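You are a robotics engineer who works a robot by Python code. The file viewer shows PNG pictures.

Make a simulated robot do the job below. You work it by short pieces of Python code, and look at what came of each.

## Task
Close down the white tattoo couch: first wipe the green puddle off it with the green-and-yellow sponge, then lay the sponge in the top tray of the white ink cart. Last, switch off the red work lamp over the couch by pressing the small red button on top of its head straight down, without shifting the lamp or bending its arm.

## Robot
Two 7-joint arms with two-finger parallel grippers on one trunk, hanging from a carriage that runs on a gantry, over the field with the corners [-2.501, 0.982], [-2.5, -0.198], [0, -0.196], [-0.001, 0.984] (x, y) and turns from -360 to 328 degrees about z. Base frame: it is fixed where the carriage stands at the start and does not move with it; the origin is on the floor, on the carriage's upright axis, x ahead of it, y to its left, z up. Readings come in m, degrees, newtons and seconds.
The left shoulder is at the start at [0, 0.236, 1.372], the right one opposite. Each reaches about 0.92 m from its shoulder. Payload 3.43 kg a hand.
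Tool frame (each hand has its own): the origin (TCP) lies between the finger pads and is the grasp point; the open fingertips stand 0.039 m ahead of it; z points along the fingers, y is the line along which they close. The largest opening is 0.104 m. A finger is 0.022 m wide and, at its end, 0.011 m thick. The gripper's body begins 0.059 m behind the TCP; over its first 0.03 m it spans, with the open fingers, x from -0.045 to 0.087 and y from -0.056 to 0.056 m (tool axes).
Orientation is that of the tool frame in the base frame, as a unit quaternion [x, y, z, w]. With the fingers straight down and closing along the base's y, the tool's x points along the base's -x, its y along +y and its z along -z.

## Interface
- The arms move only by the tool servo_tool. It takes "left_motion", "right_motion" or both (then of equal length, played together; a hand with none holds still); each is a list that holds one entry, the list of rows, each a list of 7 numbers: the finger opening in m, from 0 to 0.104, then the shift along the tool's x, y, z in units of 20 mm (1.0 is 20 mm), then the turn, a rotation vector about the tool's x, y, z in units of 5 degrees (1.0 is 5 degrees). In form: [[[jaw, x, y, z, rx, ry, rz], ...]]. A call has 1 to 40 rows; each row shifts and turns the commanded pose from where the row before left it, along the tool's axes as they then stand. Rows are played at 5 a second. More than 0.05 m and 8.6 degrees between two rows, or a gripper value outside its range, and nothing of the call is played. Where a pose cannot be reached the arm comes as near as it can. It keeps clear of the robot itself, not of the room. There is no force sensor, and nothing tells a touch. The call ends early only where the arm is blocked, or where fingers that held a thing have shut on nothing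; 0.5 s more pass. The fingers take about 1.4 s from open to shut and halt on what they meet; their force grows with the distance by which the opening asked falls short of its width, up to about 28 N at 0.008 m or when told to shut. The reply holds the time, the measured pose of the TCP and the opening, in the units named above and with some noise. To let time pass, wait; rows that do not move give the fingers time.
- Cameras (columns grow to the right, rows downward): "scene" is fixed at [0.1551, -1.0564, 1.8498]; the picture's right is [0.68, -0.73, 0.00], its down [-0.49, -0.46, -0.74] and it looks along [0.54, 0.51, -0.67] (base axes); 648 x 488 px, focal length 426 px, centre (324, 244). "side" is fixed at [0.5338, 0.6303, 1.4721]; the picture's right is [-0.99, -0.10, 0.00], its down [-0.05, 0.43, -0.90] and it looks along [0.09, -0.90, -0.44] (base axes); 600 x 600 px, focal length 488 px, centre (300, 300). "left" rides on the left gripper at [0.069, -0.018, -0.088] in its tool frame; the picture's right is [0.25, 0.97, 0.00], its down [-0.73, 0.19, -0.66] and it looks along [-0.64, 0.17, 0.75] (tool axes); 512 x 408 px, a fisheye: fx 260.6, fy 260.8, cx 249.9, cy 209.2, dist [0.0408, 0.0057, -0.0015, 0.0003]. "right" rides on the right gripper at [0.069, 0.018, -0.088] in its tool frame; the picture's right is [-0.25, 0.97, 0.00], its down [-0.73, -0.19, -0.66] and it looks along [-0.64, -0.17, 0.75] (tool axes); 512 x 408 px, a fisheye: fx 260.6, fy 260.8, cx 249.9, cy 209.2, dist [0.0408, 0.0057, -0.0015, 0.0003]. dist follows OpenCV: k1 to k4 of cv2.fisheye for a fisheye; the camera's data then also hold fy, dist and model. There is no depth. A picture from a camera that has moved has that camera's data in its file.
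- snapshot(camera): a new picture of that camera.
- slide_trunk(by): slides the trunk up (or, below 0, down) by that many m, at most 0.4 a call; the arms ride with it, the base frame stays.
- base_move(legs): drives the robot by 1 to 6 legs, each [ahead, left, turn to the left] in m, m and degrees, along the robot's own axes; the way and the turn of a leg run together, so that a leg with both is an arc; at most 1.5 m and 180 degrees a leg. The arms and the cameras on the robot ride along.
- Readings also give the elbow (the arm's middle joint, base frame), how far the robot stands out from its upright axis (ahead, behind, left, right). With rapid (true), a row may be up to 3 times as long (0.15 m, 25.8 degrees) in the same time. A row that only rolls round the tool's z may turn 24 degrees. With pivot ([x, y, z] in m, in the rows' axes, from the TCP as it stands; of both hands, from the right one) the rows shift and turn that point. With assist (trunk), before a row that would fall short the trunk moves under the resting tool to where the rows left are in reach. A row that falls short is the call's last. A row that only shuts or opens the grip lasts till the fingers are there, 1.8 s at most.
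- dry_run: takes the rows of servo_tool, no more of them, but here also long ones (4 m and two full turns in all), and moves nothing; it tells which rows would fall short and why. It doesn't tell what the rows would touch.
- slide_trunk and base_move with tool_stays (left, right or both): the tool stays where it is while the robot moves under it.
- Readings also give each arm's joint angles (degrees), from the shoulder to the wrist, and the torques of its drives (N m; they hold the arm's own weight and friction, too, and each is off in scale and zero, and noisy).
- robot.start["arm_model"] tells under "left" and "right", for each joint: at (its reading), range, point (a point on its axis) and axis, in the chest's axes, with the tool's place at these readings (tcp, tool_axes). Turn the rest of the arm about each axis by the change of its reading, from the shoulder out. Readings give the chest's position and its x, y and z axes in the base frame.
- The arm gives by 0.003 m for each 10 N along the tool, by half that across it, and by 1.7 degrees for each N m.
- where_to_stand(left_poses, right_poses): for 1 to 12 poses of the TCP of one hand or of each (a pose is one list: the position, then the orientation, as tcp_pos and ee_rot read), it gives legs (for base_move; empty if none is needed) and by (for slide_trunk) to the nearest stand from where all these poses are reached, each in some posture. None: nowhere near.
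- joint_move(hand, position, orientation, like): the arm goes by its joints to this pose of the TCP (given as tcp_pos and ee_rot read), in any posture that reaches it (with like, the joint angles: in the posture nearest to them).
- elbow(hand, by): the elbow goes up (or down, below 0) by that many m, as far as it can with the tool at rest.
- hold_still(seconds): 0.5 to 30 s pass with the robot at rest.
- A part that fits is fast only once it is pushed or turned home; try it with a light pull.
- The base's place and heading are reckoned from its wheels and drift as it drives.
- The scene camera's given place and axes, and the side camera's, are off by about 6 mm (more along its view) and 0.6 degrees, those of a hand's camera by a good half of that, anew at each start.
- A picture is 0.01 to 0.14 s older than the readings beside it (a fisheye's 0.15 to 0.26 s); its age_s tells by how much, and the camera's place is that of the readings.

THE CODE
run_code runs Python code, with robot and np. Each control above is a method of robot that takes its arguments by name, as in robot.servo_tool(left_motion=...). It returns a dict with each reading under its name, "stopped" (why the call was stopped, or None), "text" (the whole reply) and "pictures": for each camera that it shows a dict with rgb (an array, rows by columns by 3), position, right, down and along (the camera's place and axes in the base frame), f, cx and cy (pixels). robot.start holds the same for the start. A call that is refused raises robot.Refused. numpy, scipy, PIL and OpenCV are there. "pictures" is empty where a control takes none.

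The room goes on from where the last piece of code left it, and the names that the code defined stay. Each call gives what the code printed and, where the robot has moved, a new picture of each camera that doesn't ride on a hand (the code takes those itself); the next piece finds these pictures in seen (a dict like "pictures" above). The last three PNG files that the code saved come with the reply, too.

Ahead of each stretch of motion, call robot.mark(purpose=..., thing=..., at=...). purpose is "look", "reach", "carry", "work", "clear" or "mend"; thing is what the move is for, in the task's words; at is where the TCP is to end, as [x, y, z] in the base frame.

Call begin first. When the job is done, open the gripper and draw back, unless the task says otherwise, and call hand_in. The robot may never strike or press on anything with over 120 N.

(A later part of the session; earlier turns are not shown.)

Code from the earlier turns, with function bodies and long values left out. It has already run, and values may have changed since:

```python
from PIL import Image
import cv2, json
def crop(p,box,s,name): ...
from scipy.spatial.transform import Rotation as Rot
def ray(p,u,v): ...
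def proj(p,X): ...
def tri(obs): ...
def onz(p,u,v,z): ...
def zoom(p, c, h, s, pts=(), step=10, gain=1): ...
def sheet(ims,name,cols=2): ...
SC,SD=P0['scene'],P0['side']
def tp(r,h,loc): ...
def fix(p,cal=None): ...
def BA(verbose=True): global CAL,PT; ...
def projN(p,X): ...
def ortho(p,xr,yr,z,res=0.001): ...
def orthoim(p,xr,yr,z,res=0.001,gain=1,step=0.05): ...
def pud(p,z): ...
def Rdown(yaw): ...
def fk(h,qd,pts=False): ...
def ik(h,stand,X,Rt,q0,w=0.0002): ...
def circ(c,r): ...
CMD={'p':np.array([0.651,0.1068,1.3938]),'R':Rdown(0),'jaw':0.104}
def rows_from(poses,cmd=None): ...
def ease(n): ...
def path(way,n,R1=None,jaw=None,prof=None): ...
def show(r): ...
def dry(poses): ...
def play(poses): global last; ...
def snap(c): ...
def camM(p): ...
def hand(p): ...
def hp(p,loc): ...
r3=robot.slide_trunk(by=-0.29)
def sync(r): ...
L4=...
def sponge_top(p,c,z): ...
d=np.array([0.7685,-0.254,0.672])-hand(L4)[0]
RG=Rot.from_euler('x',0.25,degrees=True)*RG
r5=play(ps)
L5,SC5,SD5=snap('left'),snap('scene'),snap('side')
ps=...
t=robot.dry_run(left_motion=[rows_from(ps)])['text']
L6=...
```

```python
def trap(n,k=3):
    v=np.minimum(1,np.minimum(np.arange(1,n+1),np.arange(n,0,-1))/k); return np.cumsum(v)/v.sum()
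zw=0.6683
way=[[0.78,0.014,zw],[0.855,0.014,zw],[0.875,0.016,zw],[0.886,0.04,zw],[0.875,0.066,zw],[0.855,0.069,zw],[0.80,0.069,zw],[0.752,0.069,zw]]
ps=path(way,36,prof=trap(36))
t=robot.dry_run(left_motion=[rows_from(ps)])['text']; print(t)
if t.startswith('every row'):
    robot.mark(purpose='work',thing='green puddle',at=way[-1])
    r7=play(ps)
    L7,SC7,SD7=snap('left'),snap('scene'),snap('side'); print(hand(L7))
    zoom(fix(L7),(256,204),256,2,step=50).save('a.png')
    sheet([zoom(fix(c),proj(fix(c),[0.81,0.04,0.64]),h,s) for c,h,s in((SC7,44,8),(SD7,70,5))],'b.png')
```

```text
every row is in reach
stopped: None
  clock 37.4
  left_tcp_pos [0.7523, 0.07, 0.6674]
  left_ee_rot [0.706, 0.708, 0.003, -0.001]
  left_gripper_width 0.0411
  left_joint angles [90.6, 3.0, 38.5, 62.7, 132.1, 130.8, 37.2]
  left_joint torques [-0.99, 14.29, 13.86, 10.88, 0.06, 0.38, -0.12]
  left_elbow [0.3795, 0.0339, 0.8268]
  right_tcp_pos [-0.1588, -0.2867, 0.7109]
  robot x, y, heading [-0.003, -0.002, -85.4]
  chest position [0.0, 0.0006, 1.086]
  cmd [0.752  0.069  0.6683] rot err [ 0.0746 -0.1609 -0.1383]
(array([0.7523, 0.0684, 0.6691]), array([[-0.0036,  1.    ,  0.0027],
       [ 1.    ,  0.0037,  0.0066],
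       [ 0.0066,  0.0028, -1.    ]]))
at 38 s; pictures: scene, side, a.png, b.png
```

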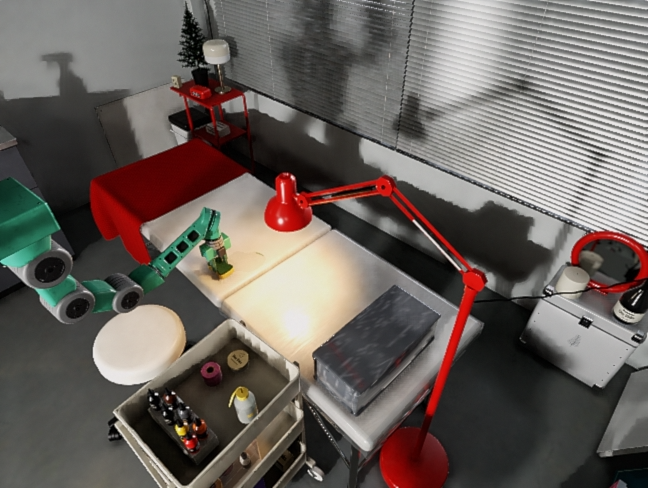

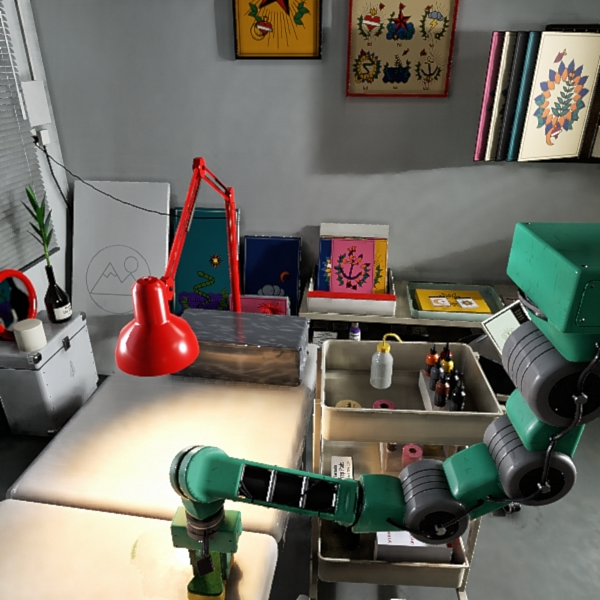

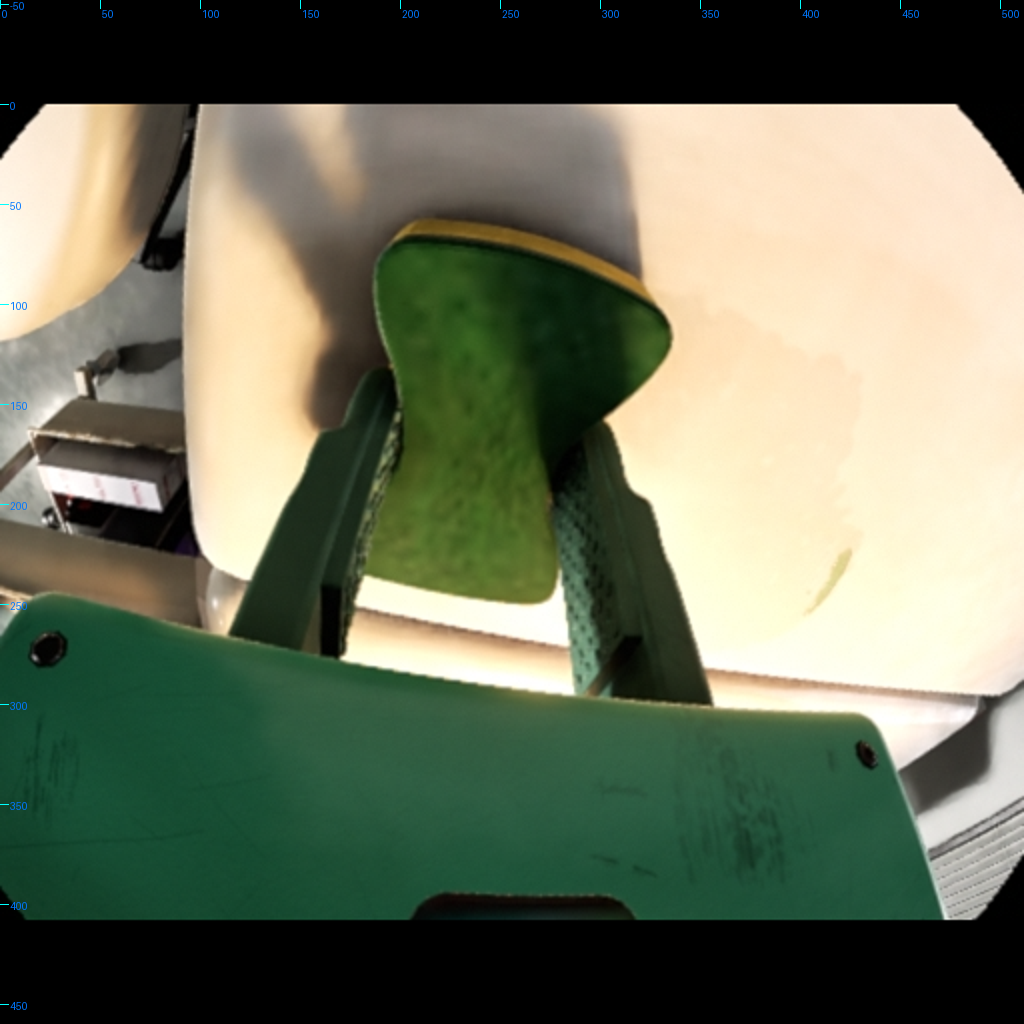

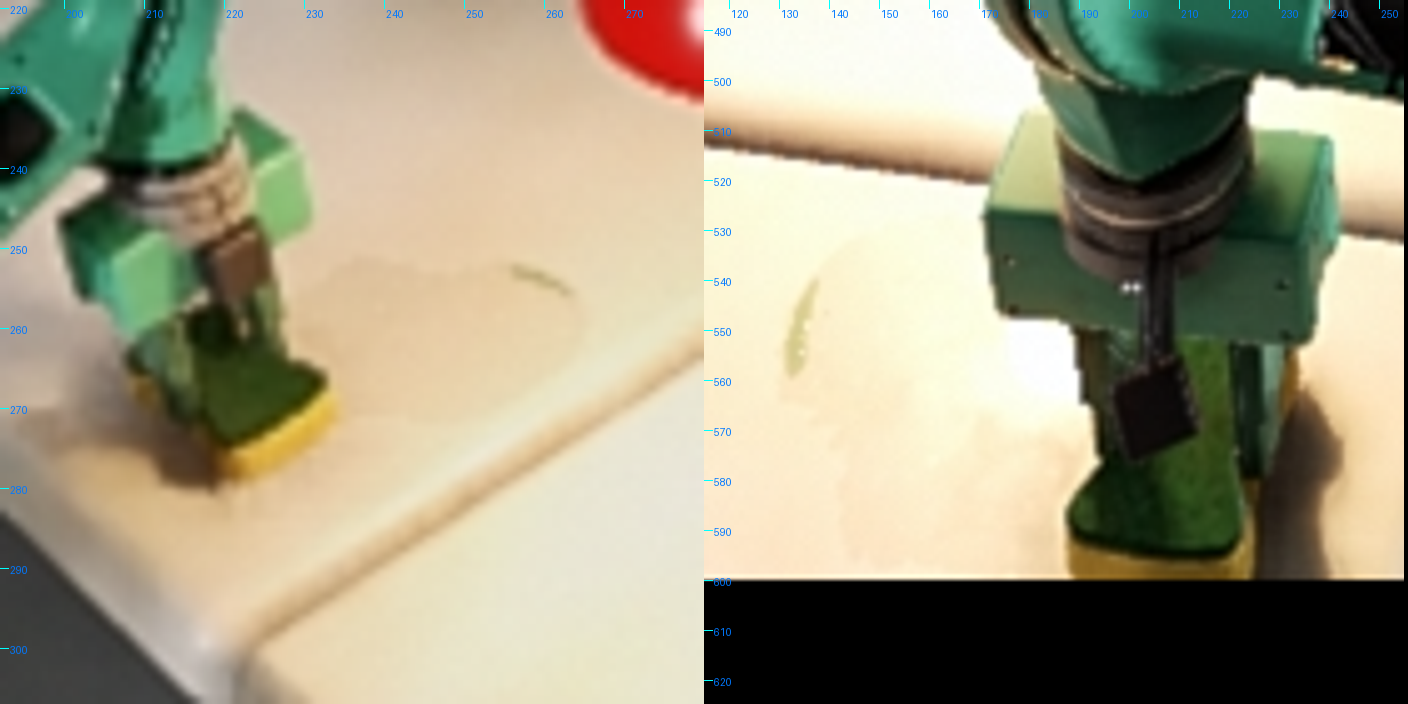

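```python
def enh(p,xr=(0.68,0.98),yr=(-0.07,0.16),res=0.0005):
    a,X,Y=ortho(p,xr,yr,0.624,res); a=cv2.GaussianBlur(a.astype(np.float32),(0,0),2)
    b=cv2.medianBlur(a.astype(np.uint8),151).astype(np.float32)
    return Image.fromarray(np.clip(128+(a-b)*10,0,255).astype(np.uint8))
sheet([orthoim(p,(0.68,0.98),(-0.07,0.16),0.624,0.0005) for p in (SC7,SD7,L7)]+[enh(p) for p in (SC7,SD7,L7)],'a.png',3)
for x in (0.895,0.9,0.905,0.91):
    print(x); dry(path([[x,0.02,0.675]],15))
```

```text
0.895
every row is in reach
0.9
every row is in reach
0.905
every row is in reach
0.91
every row is in reach
at 38 s; pictures: scene, side, a.png
```

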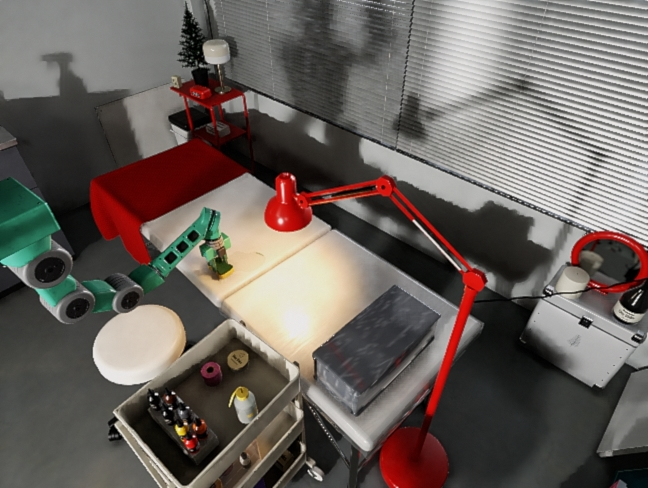

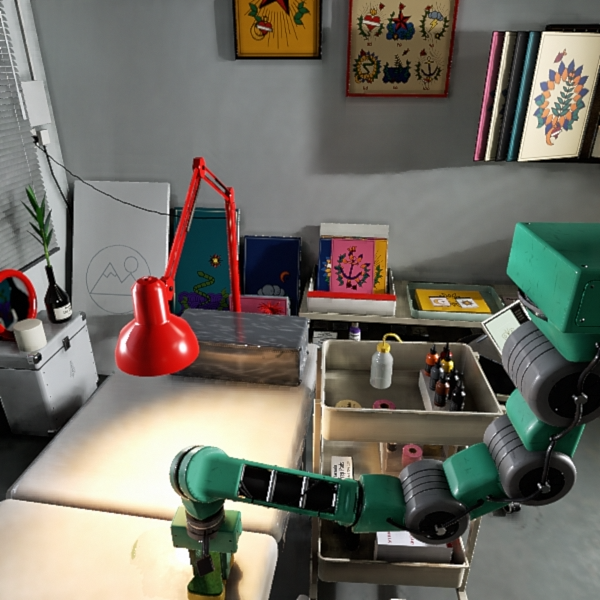

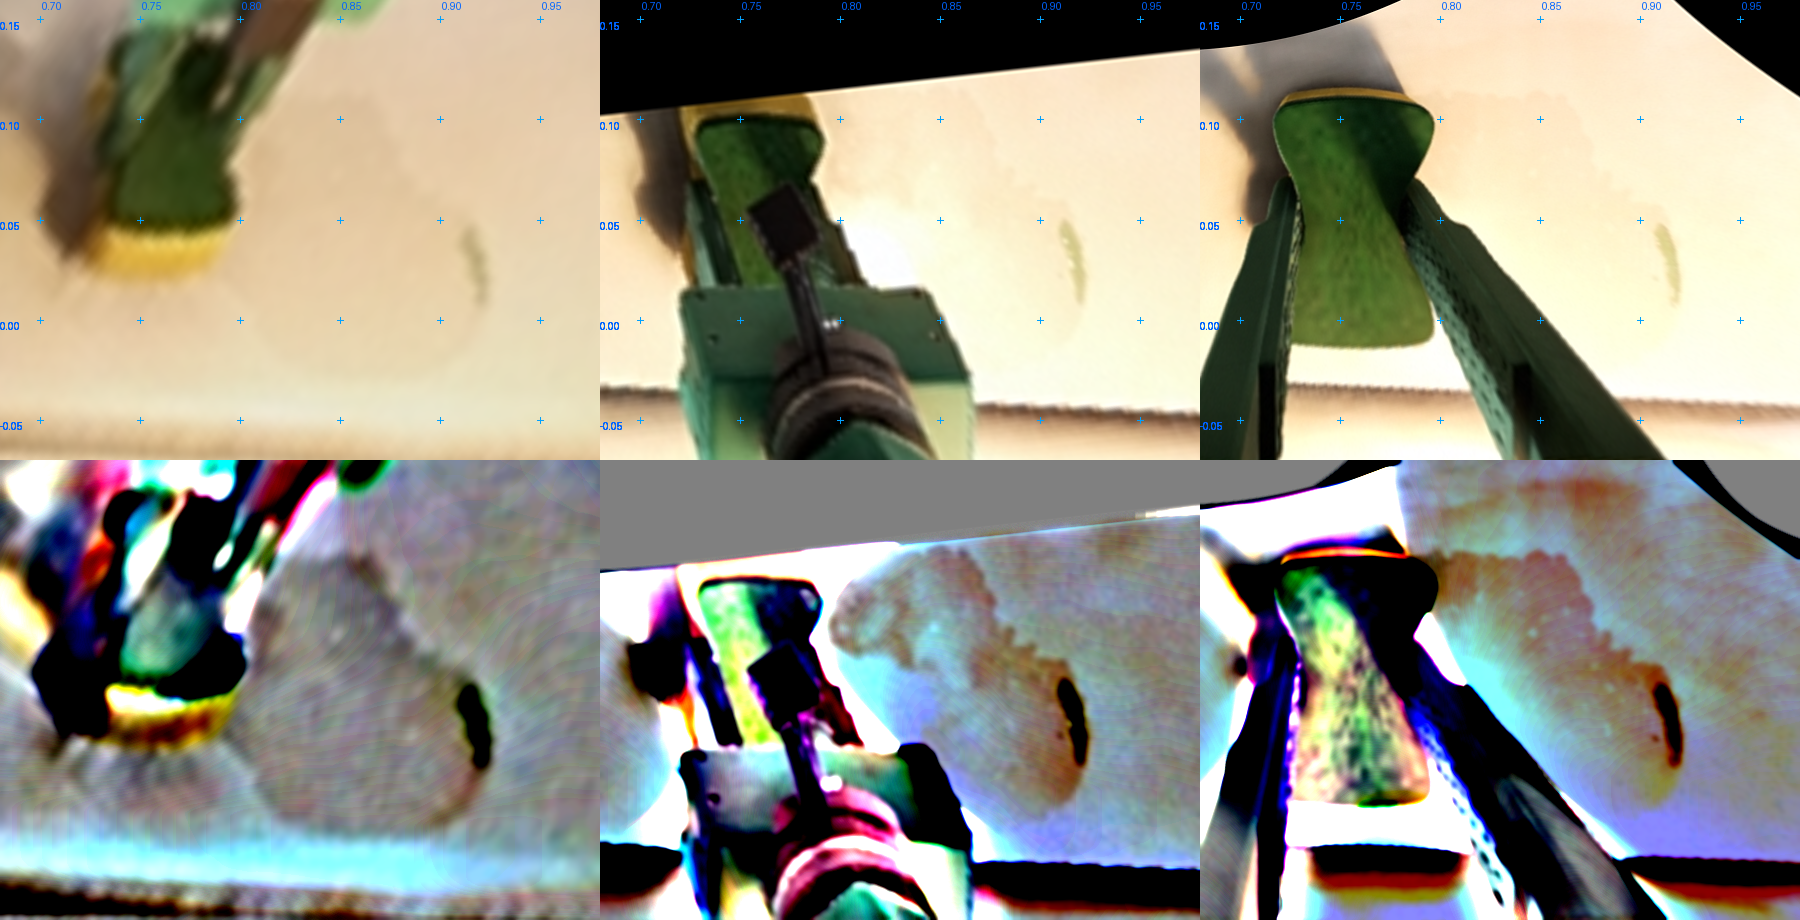

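```python
way=[[0.80,0.071,zw],[0.855,0.071,zw],[0.868,0.069,zw+0.002],[0.89,0.06,zw+0.013],[0.908,0.05,zw+0.011],[0.912,0.043,zw],[0.912,0.028,zw],[0.902,0.016,zw],[0.87,0.014,zw],[0.80,0.014,zw],[0.755,0.014,zw]]
W=np.array([CMD['p']]+way); s=np.r_[0,np.cumsum(np.linalg.norm(np.diff(W,axis=0),axis=1))]; s/=s[-1]
# slower over the streak
g=np.linspace(0,1,2001); v=np.interp(g,[0,0.04,s[2],s[5],s[8],s[9],0.96,1],[0.4,1.2,1.2,0.55,0.55,1,1,0.4]); tt=np.r_[0,np.cumsum(1/v[1:])]; tt/=tt[-1]
ps=path(way,40,prof=np.interp(np.arange(1,41)/40,tt,g))
t=robot.dry_run(left_motion=[rows_from(ps)])['text']; print(t)
if t.startswith('every row'):
    robot.mark(purpose='work',thing='green puddle',at=way[-1])
    r8=play(ps)
    L8,SC8,SD8=snap('left'),snap('scene'),snap('side'); print(hand(L8))
    zoom(fix(L8),(256,204),256,2,step=50).save('b.png')
    sheet([orthoim(p,(0.68,0.98),(-0.07,0.16),0.624,0.0005) for p in (SC8,SD8,L8)]+[enh(p) for p in (SC8,SD8,L8)],'a.png',3)
```

```text
every row is in reach
stopped: None
  clock 46.0
  left_tcp_pos [0.7541, 0.0139, 0.6703]
  left_ee_rot [0.706, 0.709, 0.004, 0.0]
  left_gripper_width 0.0411
  left_joint angles [84.4, 8.3, 27.1, 71.4, 128.9, 135.5, 40.1]
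  left_joint torques [-0.46, 14.79, 13.02, 10.54, 0.24, 0.3, -0.13]
  left_elbow [0.3809, 0.0171, 0.8125]
  right_tcp_pos [-0.1588, -0.2867, 0.7109]
  robot x, y, heading [-0.003, -0.002, -85.4]
  chest position [-0.0001, 0.0004, 1.0822]
  cmd [0.755  0.014  0.6683] rot err [ 0.0748 -0.323  -0.0578]
(array([0.7561, 0.0134, 0.6703]), array([[-0.0034,  1.0001,  0.0038],
       [ 0.9999,  0.0035,  0.0035],
       [ 0.0035,  0.0039, -1.    ]]))
at 46 s; pictures: scene, side, b.png, a.png
```

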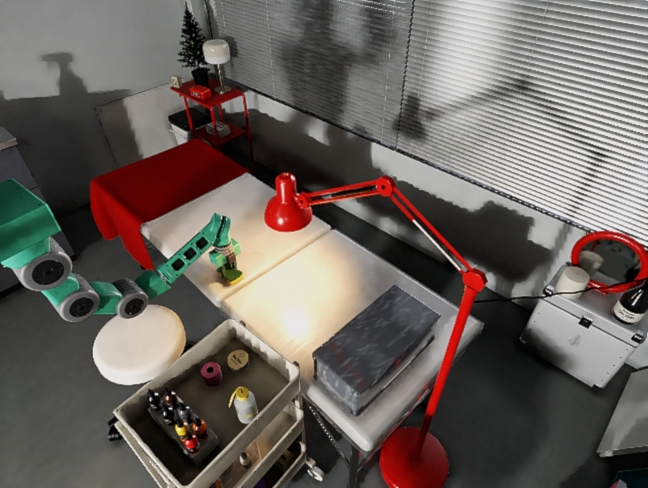

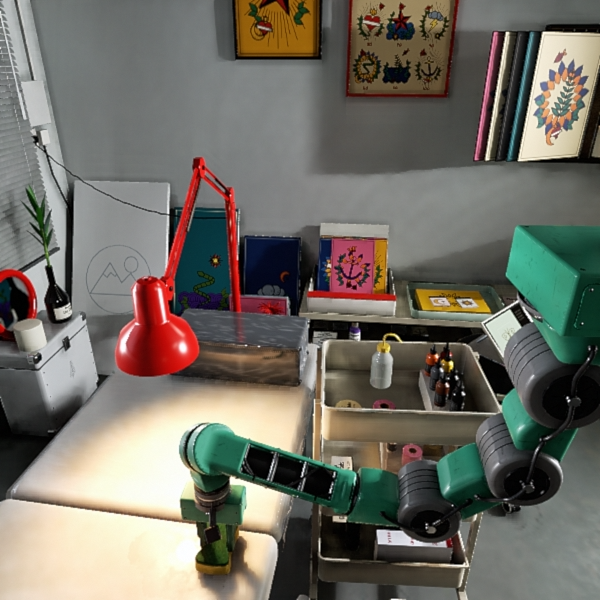

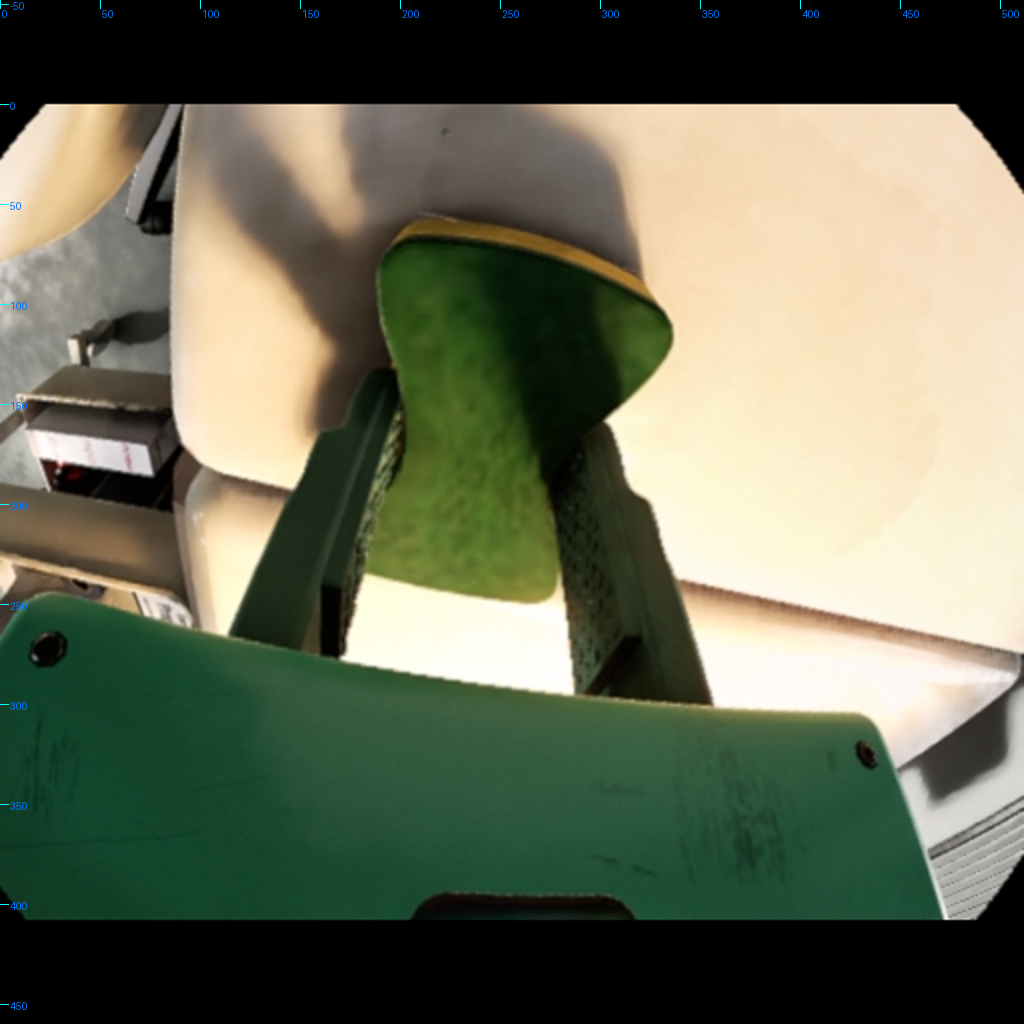

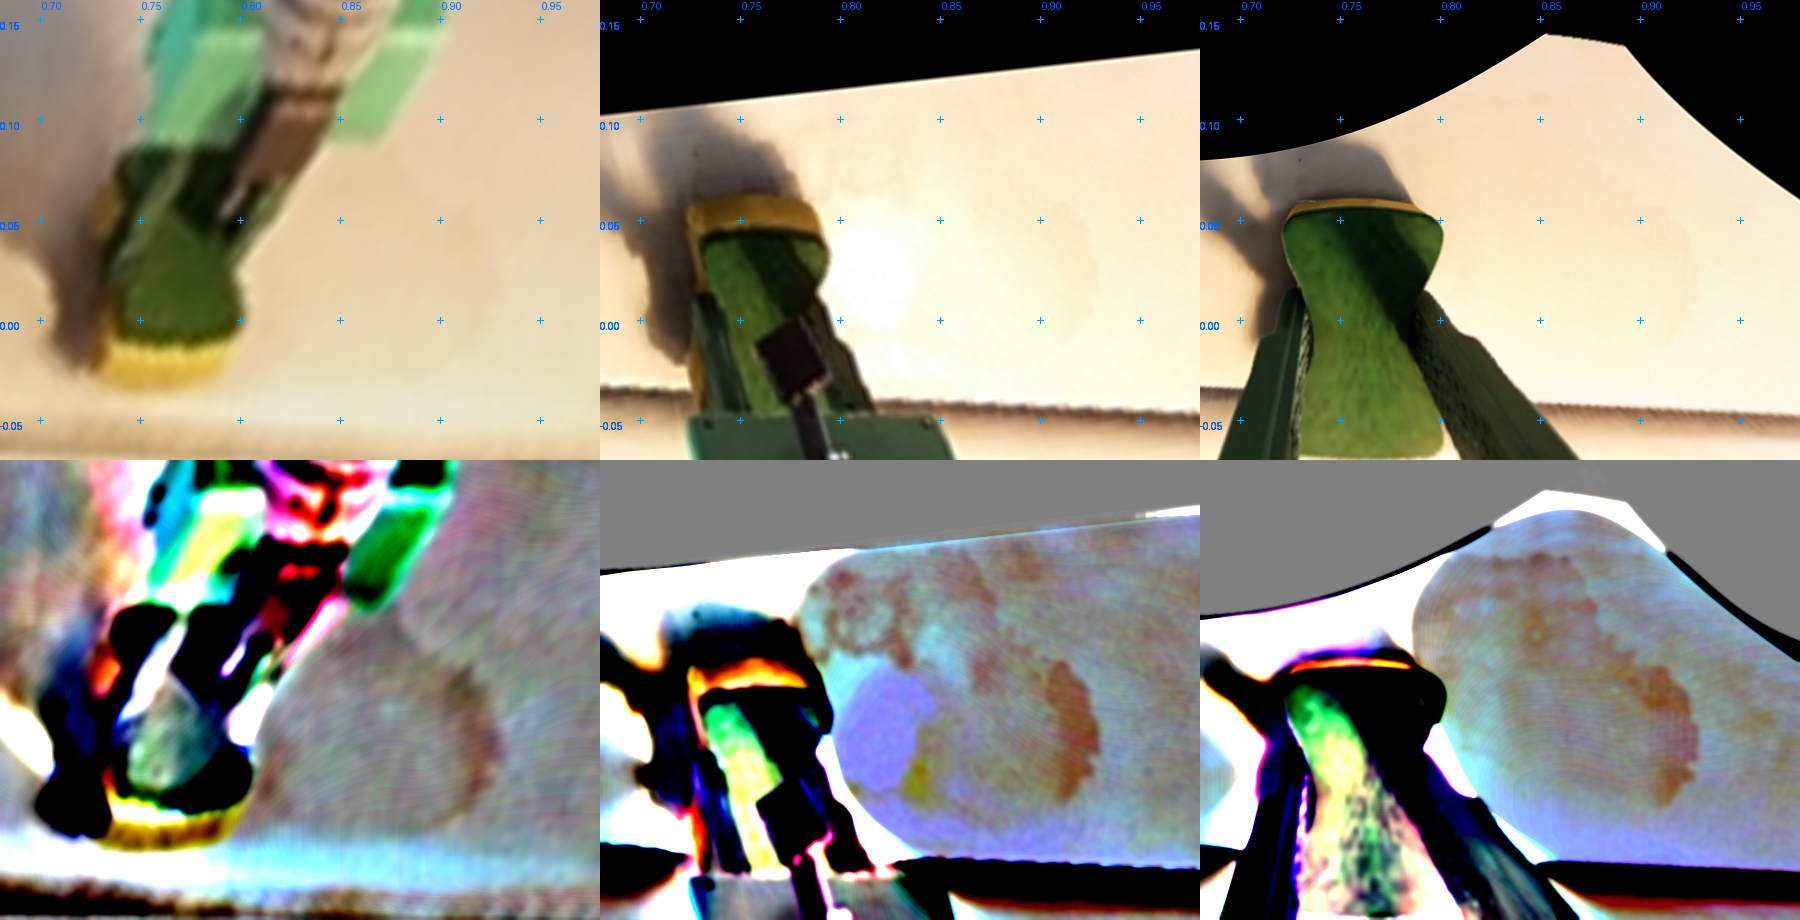

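```python
sheet([zoom(L8,(215,60),60,6,gain=1.6),zoom(SD8,(228,570),30,12,gain=1.8),zoom(SC8,(222,275),20,18,gain=1.3),zoom(L8,(170,150),60,6,gain=1.6)],'a.png')
```

```text
at 46 s; pictures: a.png
```

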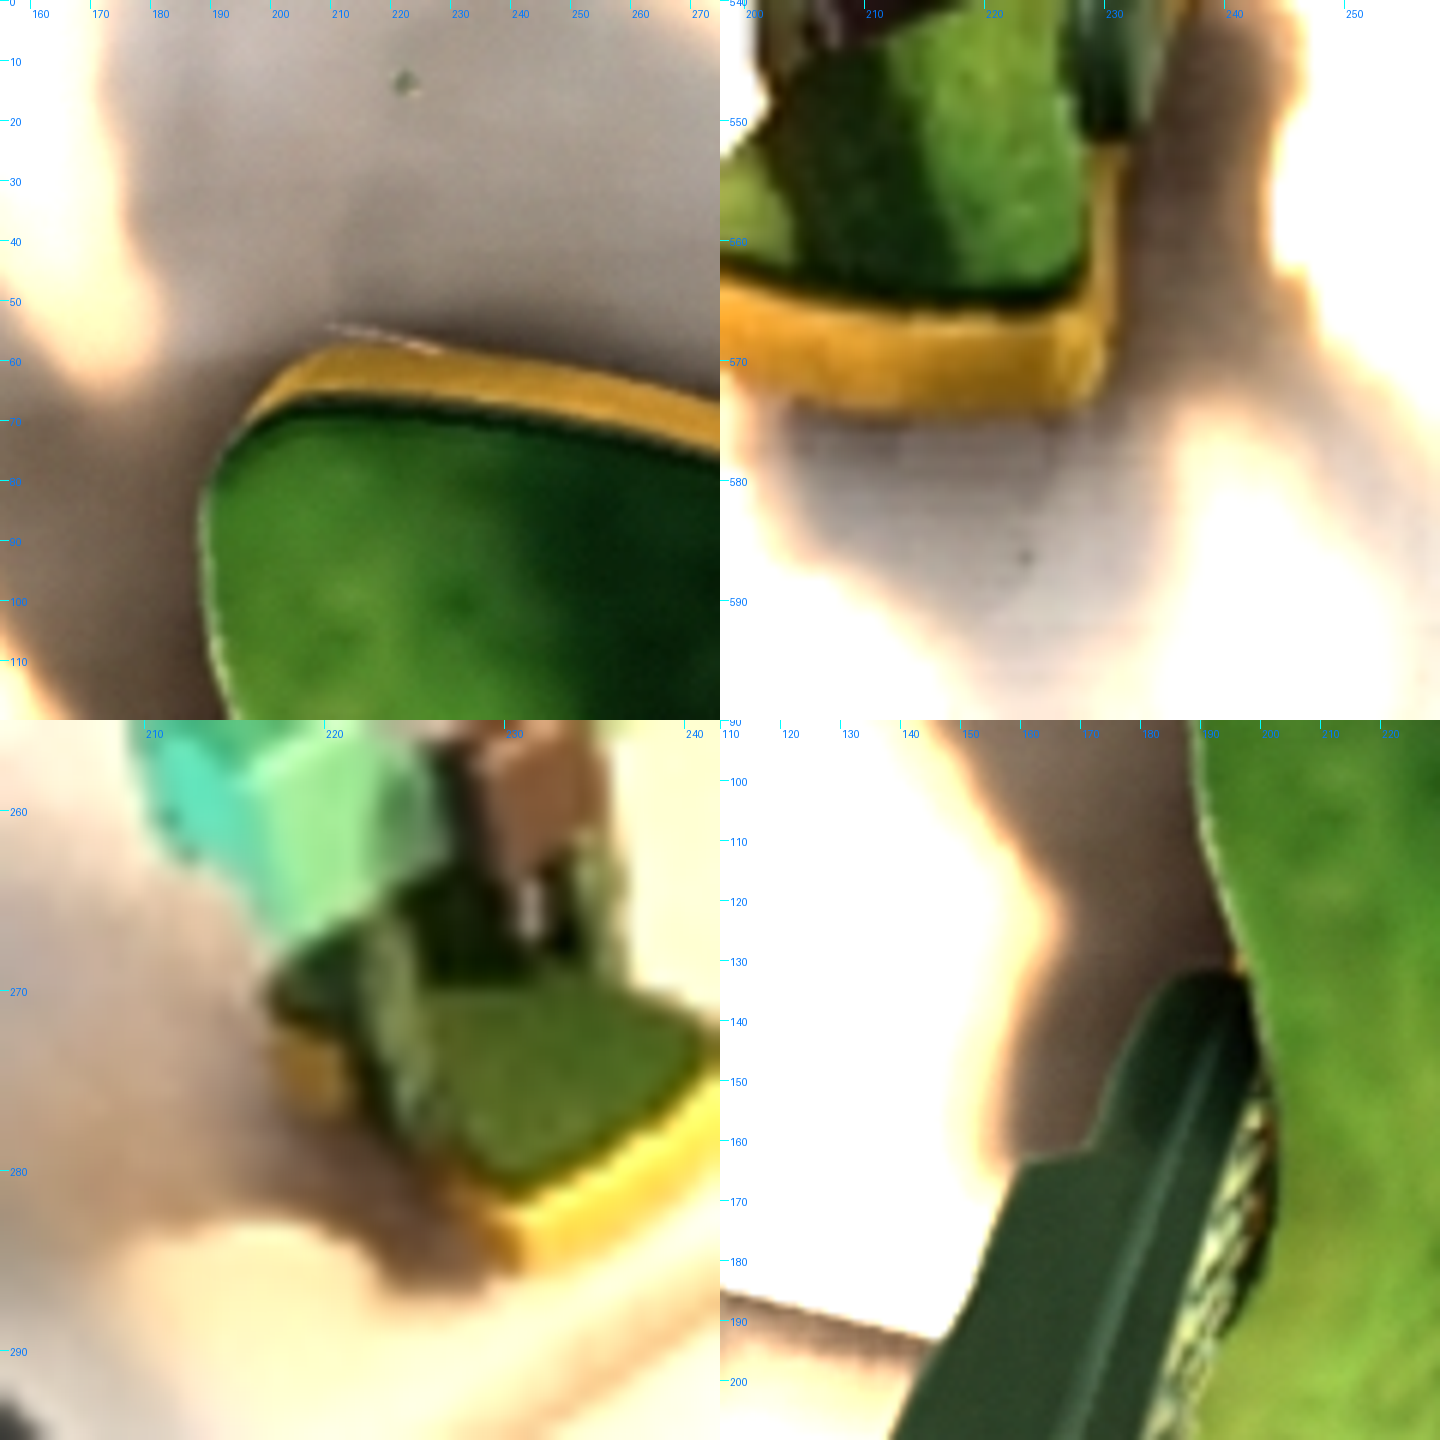

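```python
robot.mark(purpose='work',thing='green puddle',at=[0.727,0.068,zw])
ps=path([[0.733,0.028,zw],[0.727,0.068,zw]],8)
r9=play(ps)
robot.mark(purpose='carry',thing='green-and-yellow sponge',at=[0.52,-0.468,0.725])
ps=path([[0.725,0.06,0.695],[0.71,0.0,0.728],[0.69,-0.09,0.738]],10)
t=robot.dry_run(left_motion=[rows_from(ps)])['text']; print(t)
if t.startswith('every row'):
    r9=play(ps)
    L9,SC9,SD9=snap('left'),snap('scene'),snap('side'); print(hand(L9))
    zoom(fix(L9),(256,204),256,2,step=50).save('b.png')
    sheet([orthoim(p,(0.62,0.98),(-0.1,0.2),0.624,0.0005) for p in (SC9,SD9)],'a.png',2)
```

```text
stopped: None
  clock 48.1
  left_tcp_pos [0.7272, 0.0673, 0.6688]
  left_ee_rot [0.706, 0.708, 0.002, 0.0]
  left_gripper_width 0.0411
  left_joint angles [90.7, 2.3, 30.0, 75.7, 127.4, 137.9, 32.1]
  left_joint torques [-0.5, 13.52, 12.72, 11.03, -0.19, -0.06, -0.09]
  left_elbow [0.3608, 0.0332, 0.8054]
  right_tcp_pos [-0.159, -0.2869, 0.711]
  robot x, y, heading [-0.003, -0.002, -85.4]
  chest position [-0.0003, 0.0002, 1.0822]
  cmd [0.727  0.068  0.6683] rot err [-0.0875 -0.1614 -0.1383]
every row is in reach
stopped: None
  clock 50.4
  left_tcp_pos [0.6888, -0.0881, 0.7389]
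  left_ee_rot [0.705, 0.709, 0.003, -0.002]
  left_gripper_width 0.0411
  left_joint angles [71.5, -8.1, 48.2, 75.2, 113.7, 154.6, 37.9]
  left_joint torques [-0.05, 13.39, 14.61, 11.27, 0.29, 0.1, -0.05]
  left_elbow [0.3406, -0.0042, 0.8264]
  right_tcp_pos [-0.1595, -0.2867, 0.7109]
  robot x, y, heading [-0.003, -0.002, -85.4]
  chest position [-0.0014, 0.0001, 1.0842]
  cmd [ 0.69  -0.09   0.738] rot err [ 0.1554 -0.08    0.024 ]
(array([ 0.6885, -0.0896,  0.7375]), array([[-0.0036,  1.    ,  0.0019],
       [ 1.    ,  0.0035,  0.0077],
       [ 0.0078,  0.002 , -1.    ]]))
at 50 s; pictures: scene, side, b.png, a.png
```

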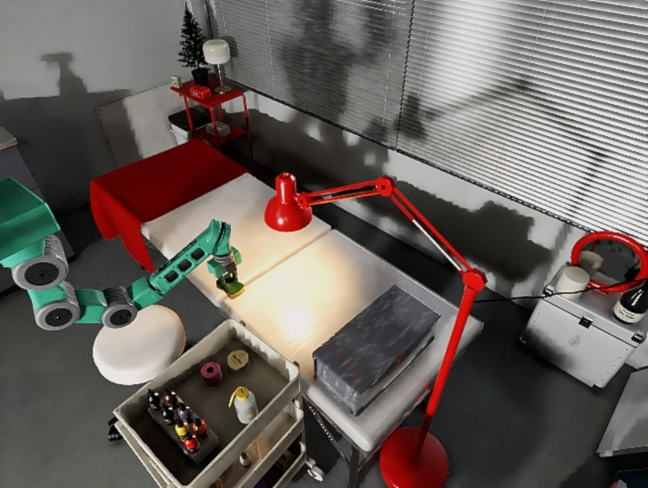

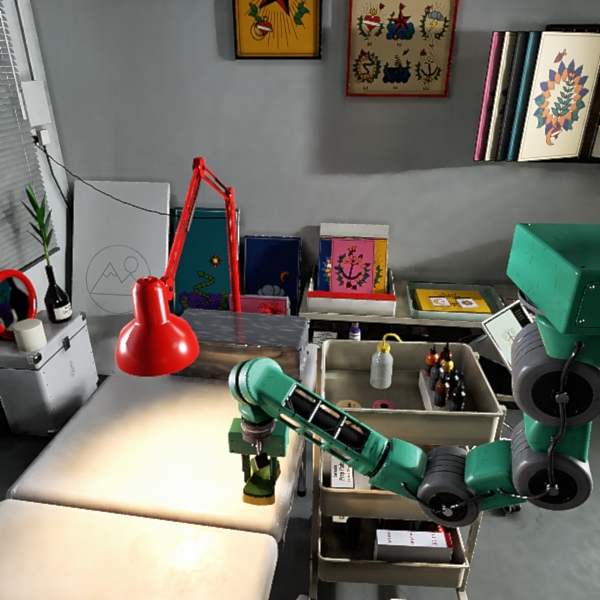

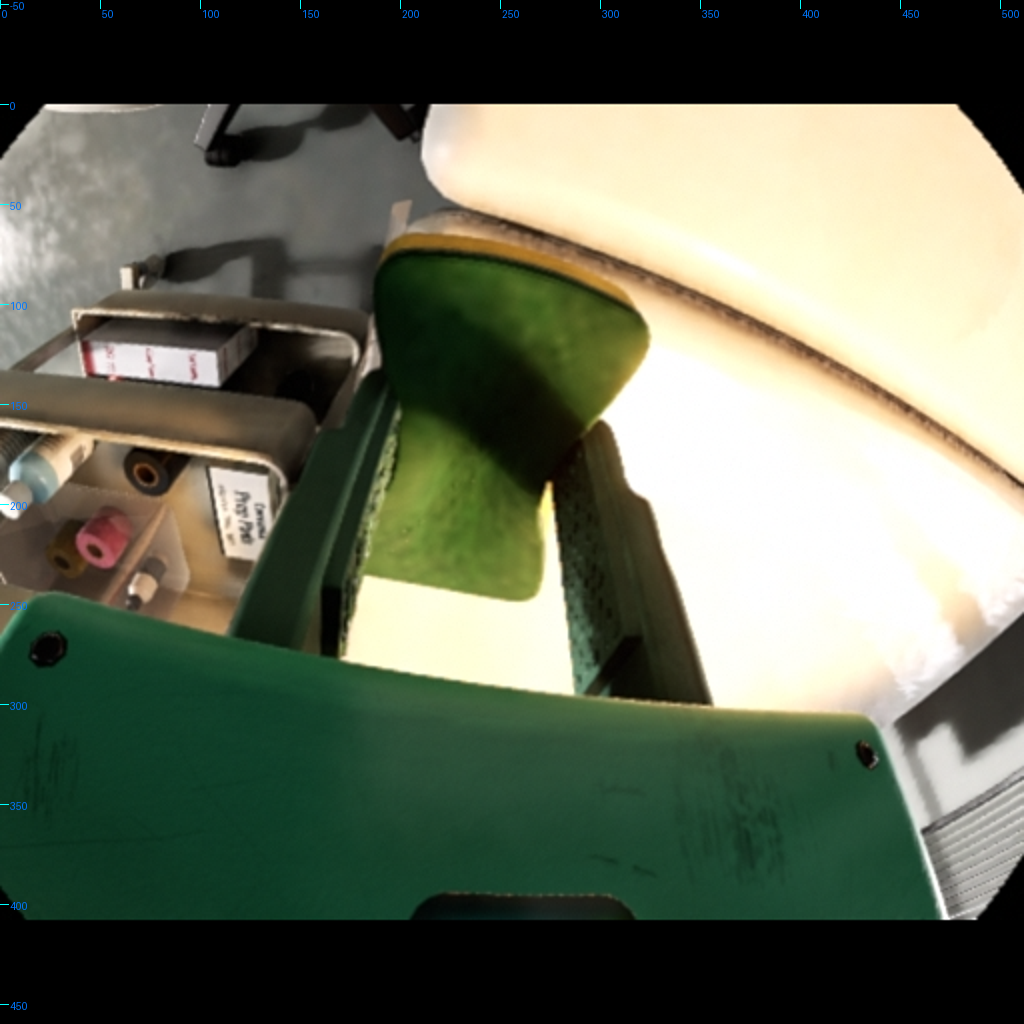

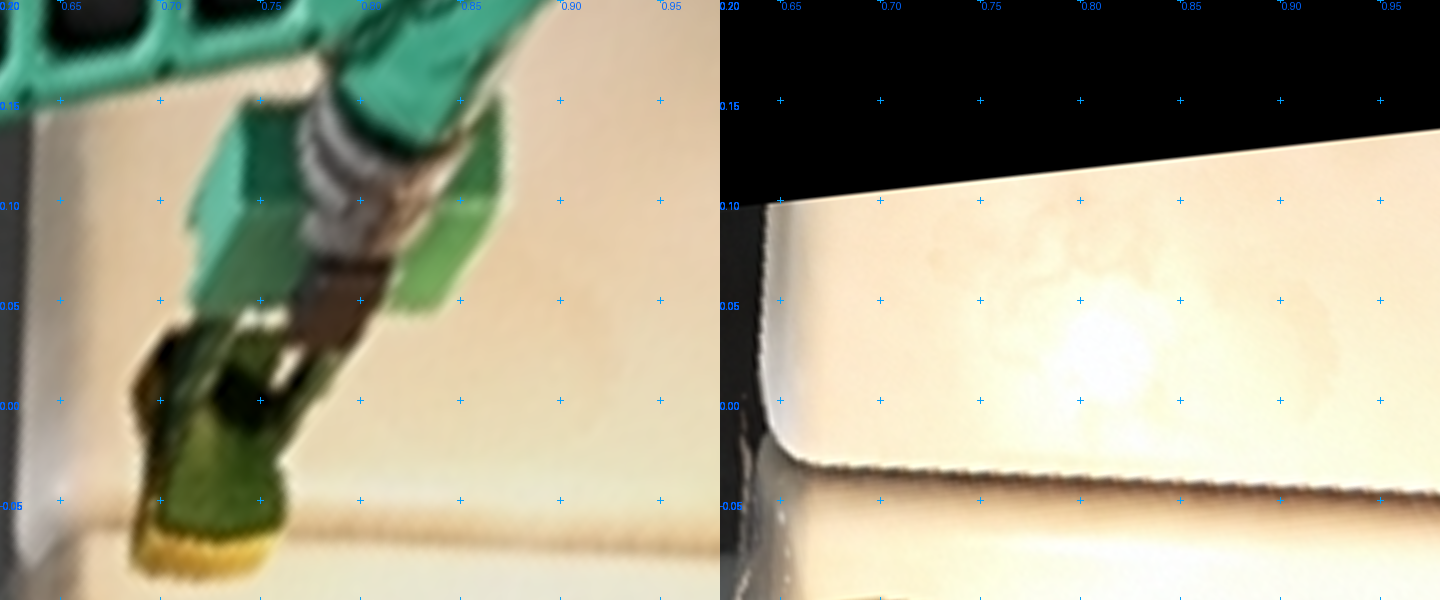

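```python
L9b=snap('left')
T=[hp(L9b,[sx*0.011,sy*0.0205,0.039]) for sy in(-1,1) for sx in (1,-1)]
B=[hp(L9b,[sx*0.045,sy*0.029,0.048]) for sy in(-1,1) for sx in (1,-1)]
sheet([zoom(fix(snap('side')),(260,485),35,9,T+B,gain=1.5),zoom(fix(snap('scene')),(232,285),21,15,T+B,gain=1.4),zoom(fix(L9b),(250,160),105,3,T,gain=1.6,step=20),zoom(fix(L6),(250,160),105,3,gain=1.6,step=20)],'a.png')
```

```text
at 50 s; pictures: a.png
```

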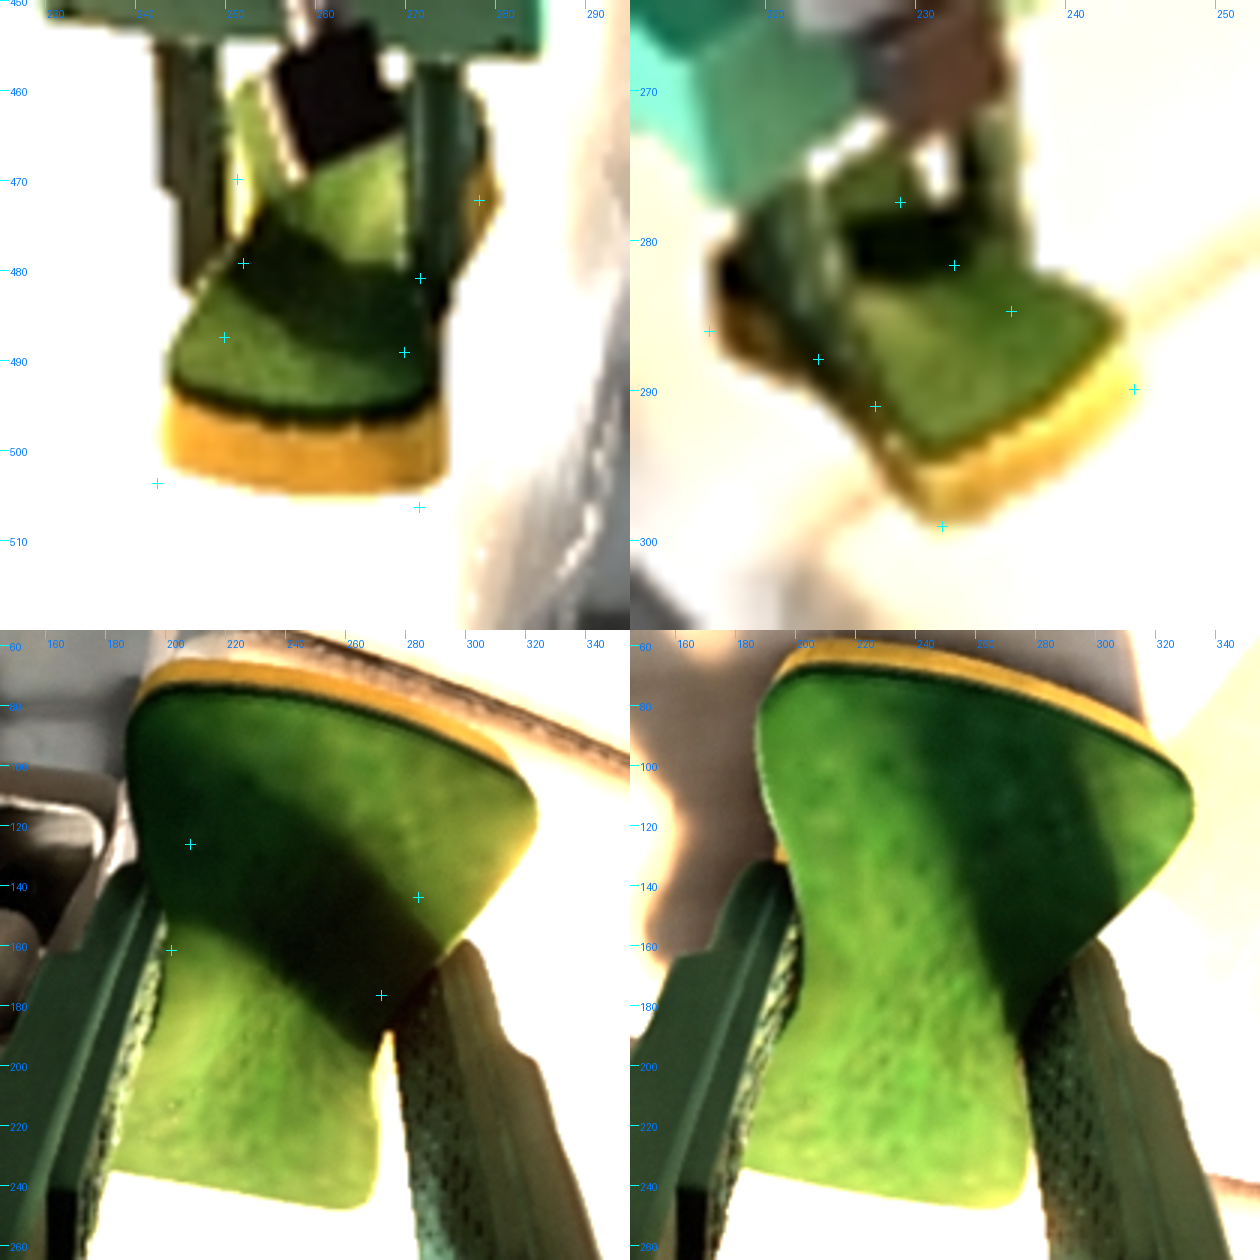

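```python
robot.mark(purpose='carry',thing='green-and-yellow sponge',at=[0.52,-0.468,0.725])
r10=robot.slide_trunk(by=0.17); show(r10)
if r10['stopped'] is None:
    r11=robot.base_move(legs=[[0.178,-0.014,0]]); show(r11)
L11,SC11,SD11=snap('left'),snap('scene'),snap('side'); print(hand(L11))
zoom(fix(L11),(256,204),256,2,[PT[k] for k in PT],step=50,gain=1.3).save('a.png')
R11=snap('right')
sheet([orthoim(p,(0.33,0.63),(-0.6,-0.25),0.675,0.0005,gain=1.6) for p in (SC,SD,L11)],'b.png',3)
```

```text
stopped: None
  clock 52.9
  left_tcp_pos [0.6901, -0.0886, 0.9073]
  left_ee_rot [0.706, 0.708, 0.002, -0.001]
  left_gripper_width 0.0411
  left_joint angles [71.5, -9.5, 52.2, 72.5, 114.3, 154.1, 38.4]
  left_joint torques [-0.82, 13.03, 14.81, 11.0, 0.12, 0.24, -0.11]
  left_elbow [0.342, -0.0062, 0.9995]
  right_tcp_pos [-0.1596, -0.2876, 0.8787]
  robot x, y, heading [-0.003, -0.002, -85.4]
  chest position [-0.0008, -0.0006, 1.2491]
stopped: None
  clock 55.0
  left_tcp_pos [0.69, -0.2703, 0.9082]
  left_ee_rot [0.705, 0.709, 0.002, -0.001]
  left_gripper_width 0.0411
  left_joint angles [71.5, -9.5, 52.2, 72.5, 114.2, 154.2, 38.3]
  left_joint torques [-0.61, 13.38, 14.4, 11.34, 0.29, 0.16, -0.12]
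  left_elbow [0.3425, -0.1872, 0.9931]
  right_tcp_pos [-0.159, -0.4703, 0.8805]
  robot x, y, heading [-0.0, -0.1824, -85.0]
  chest position [0.0001, -0.1822, 1.2488]
(array([ 0.6898, -0.2709,  0.9086]), array([[-0.005 ,  1.    , -0.0003],
       [ 0.9999,  0.005 ,  0.0056],
       [ 0.0057, -0.0003, -1.    ]]))
at 55 s; pictures: scene, side, a.png, b.png
```

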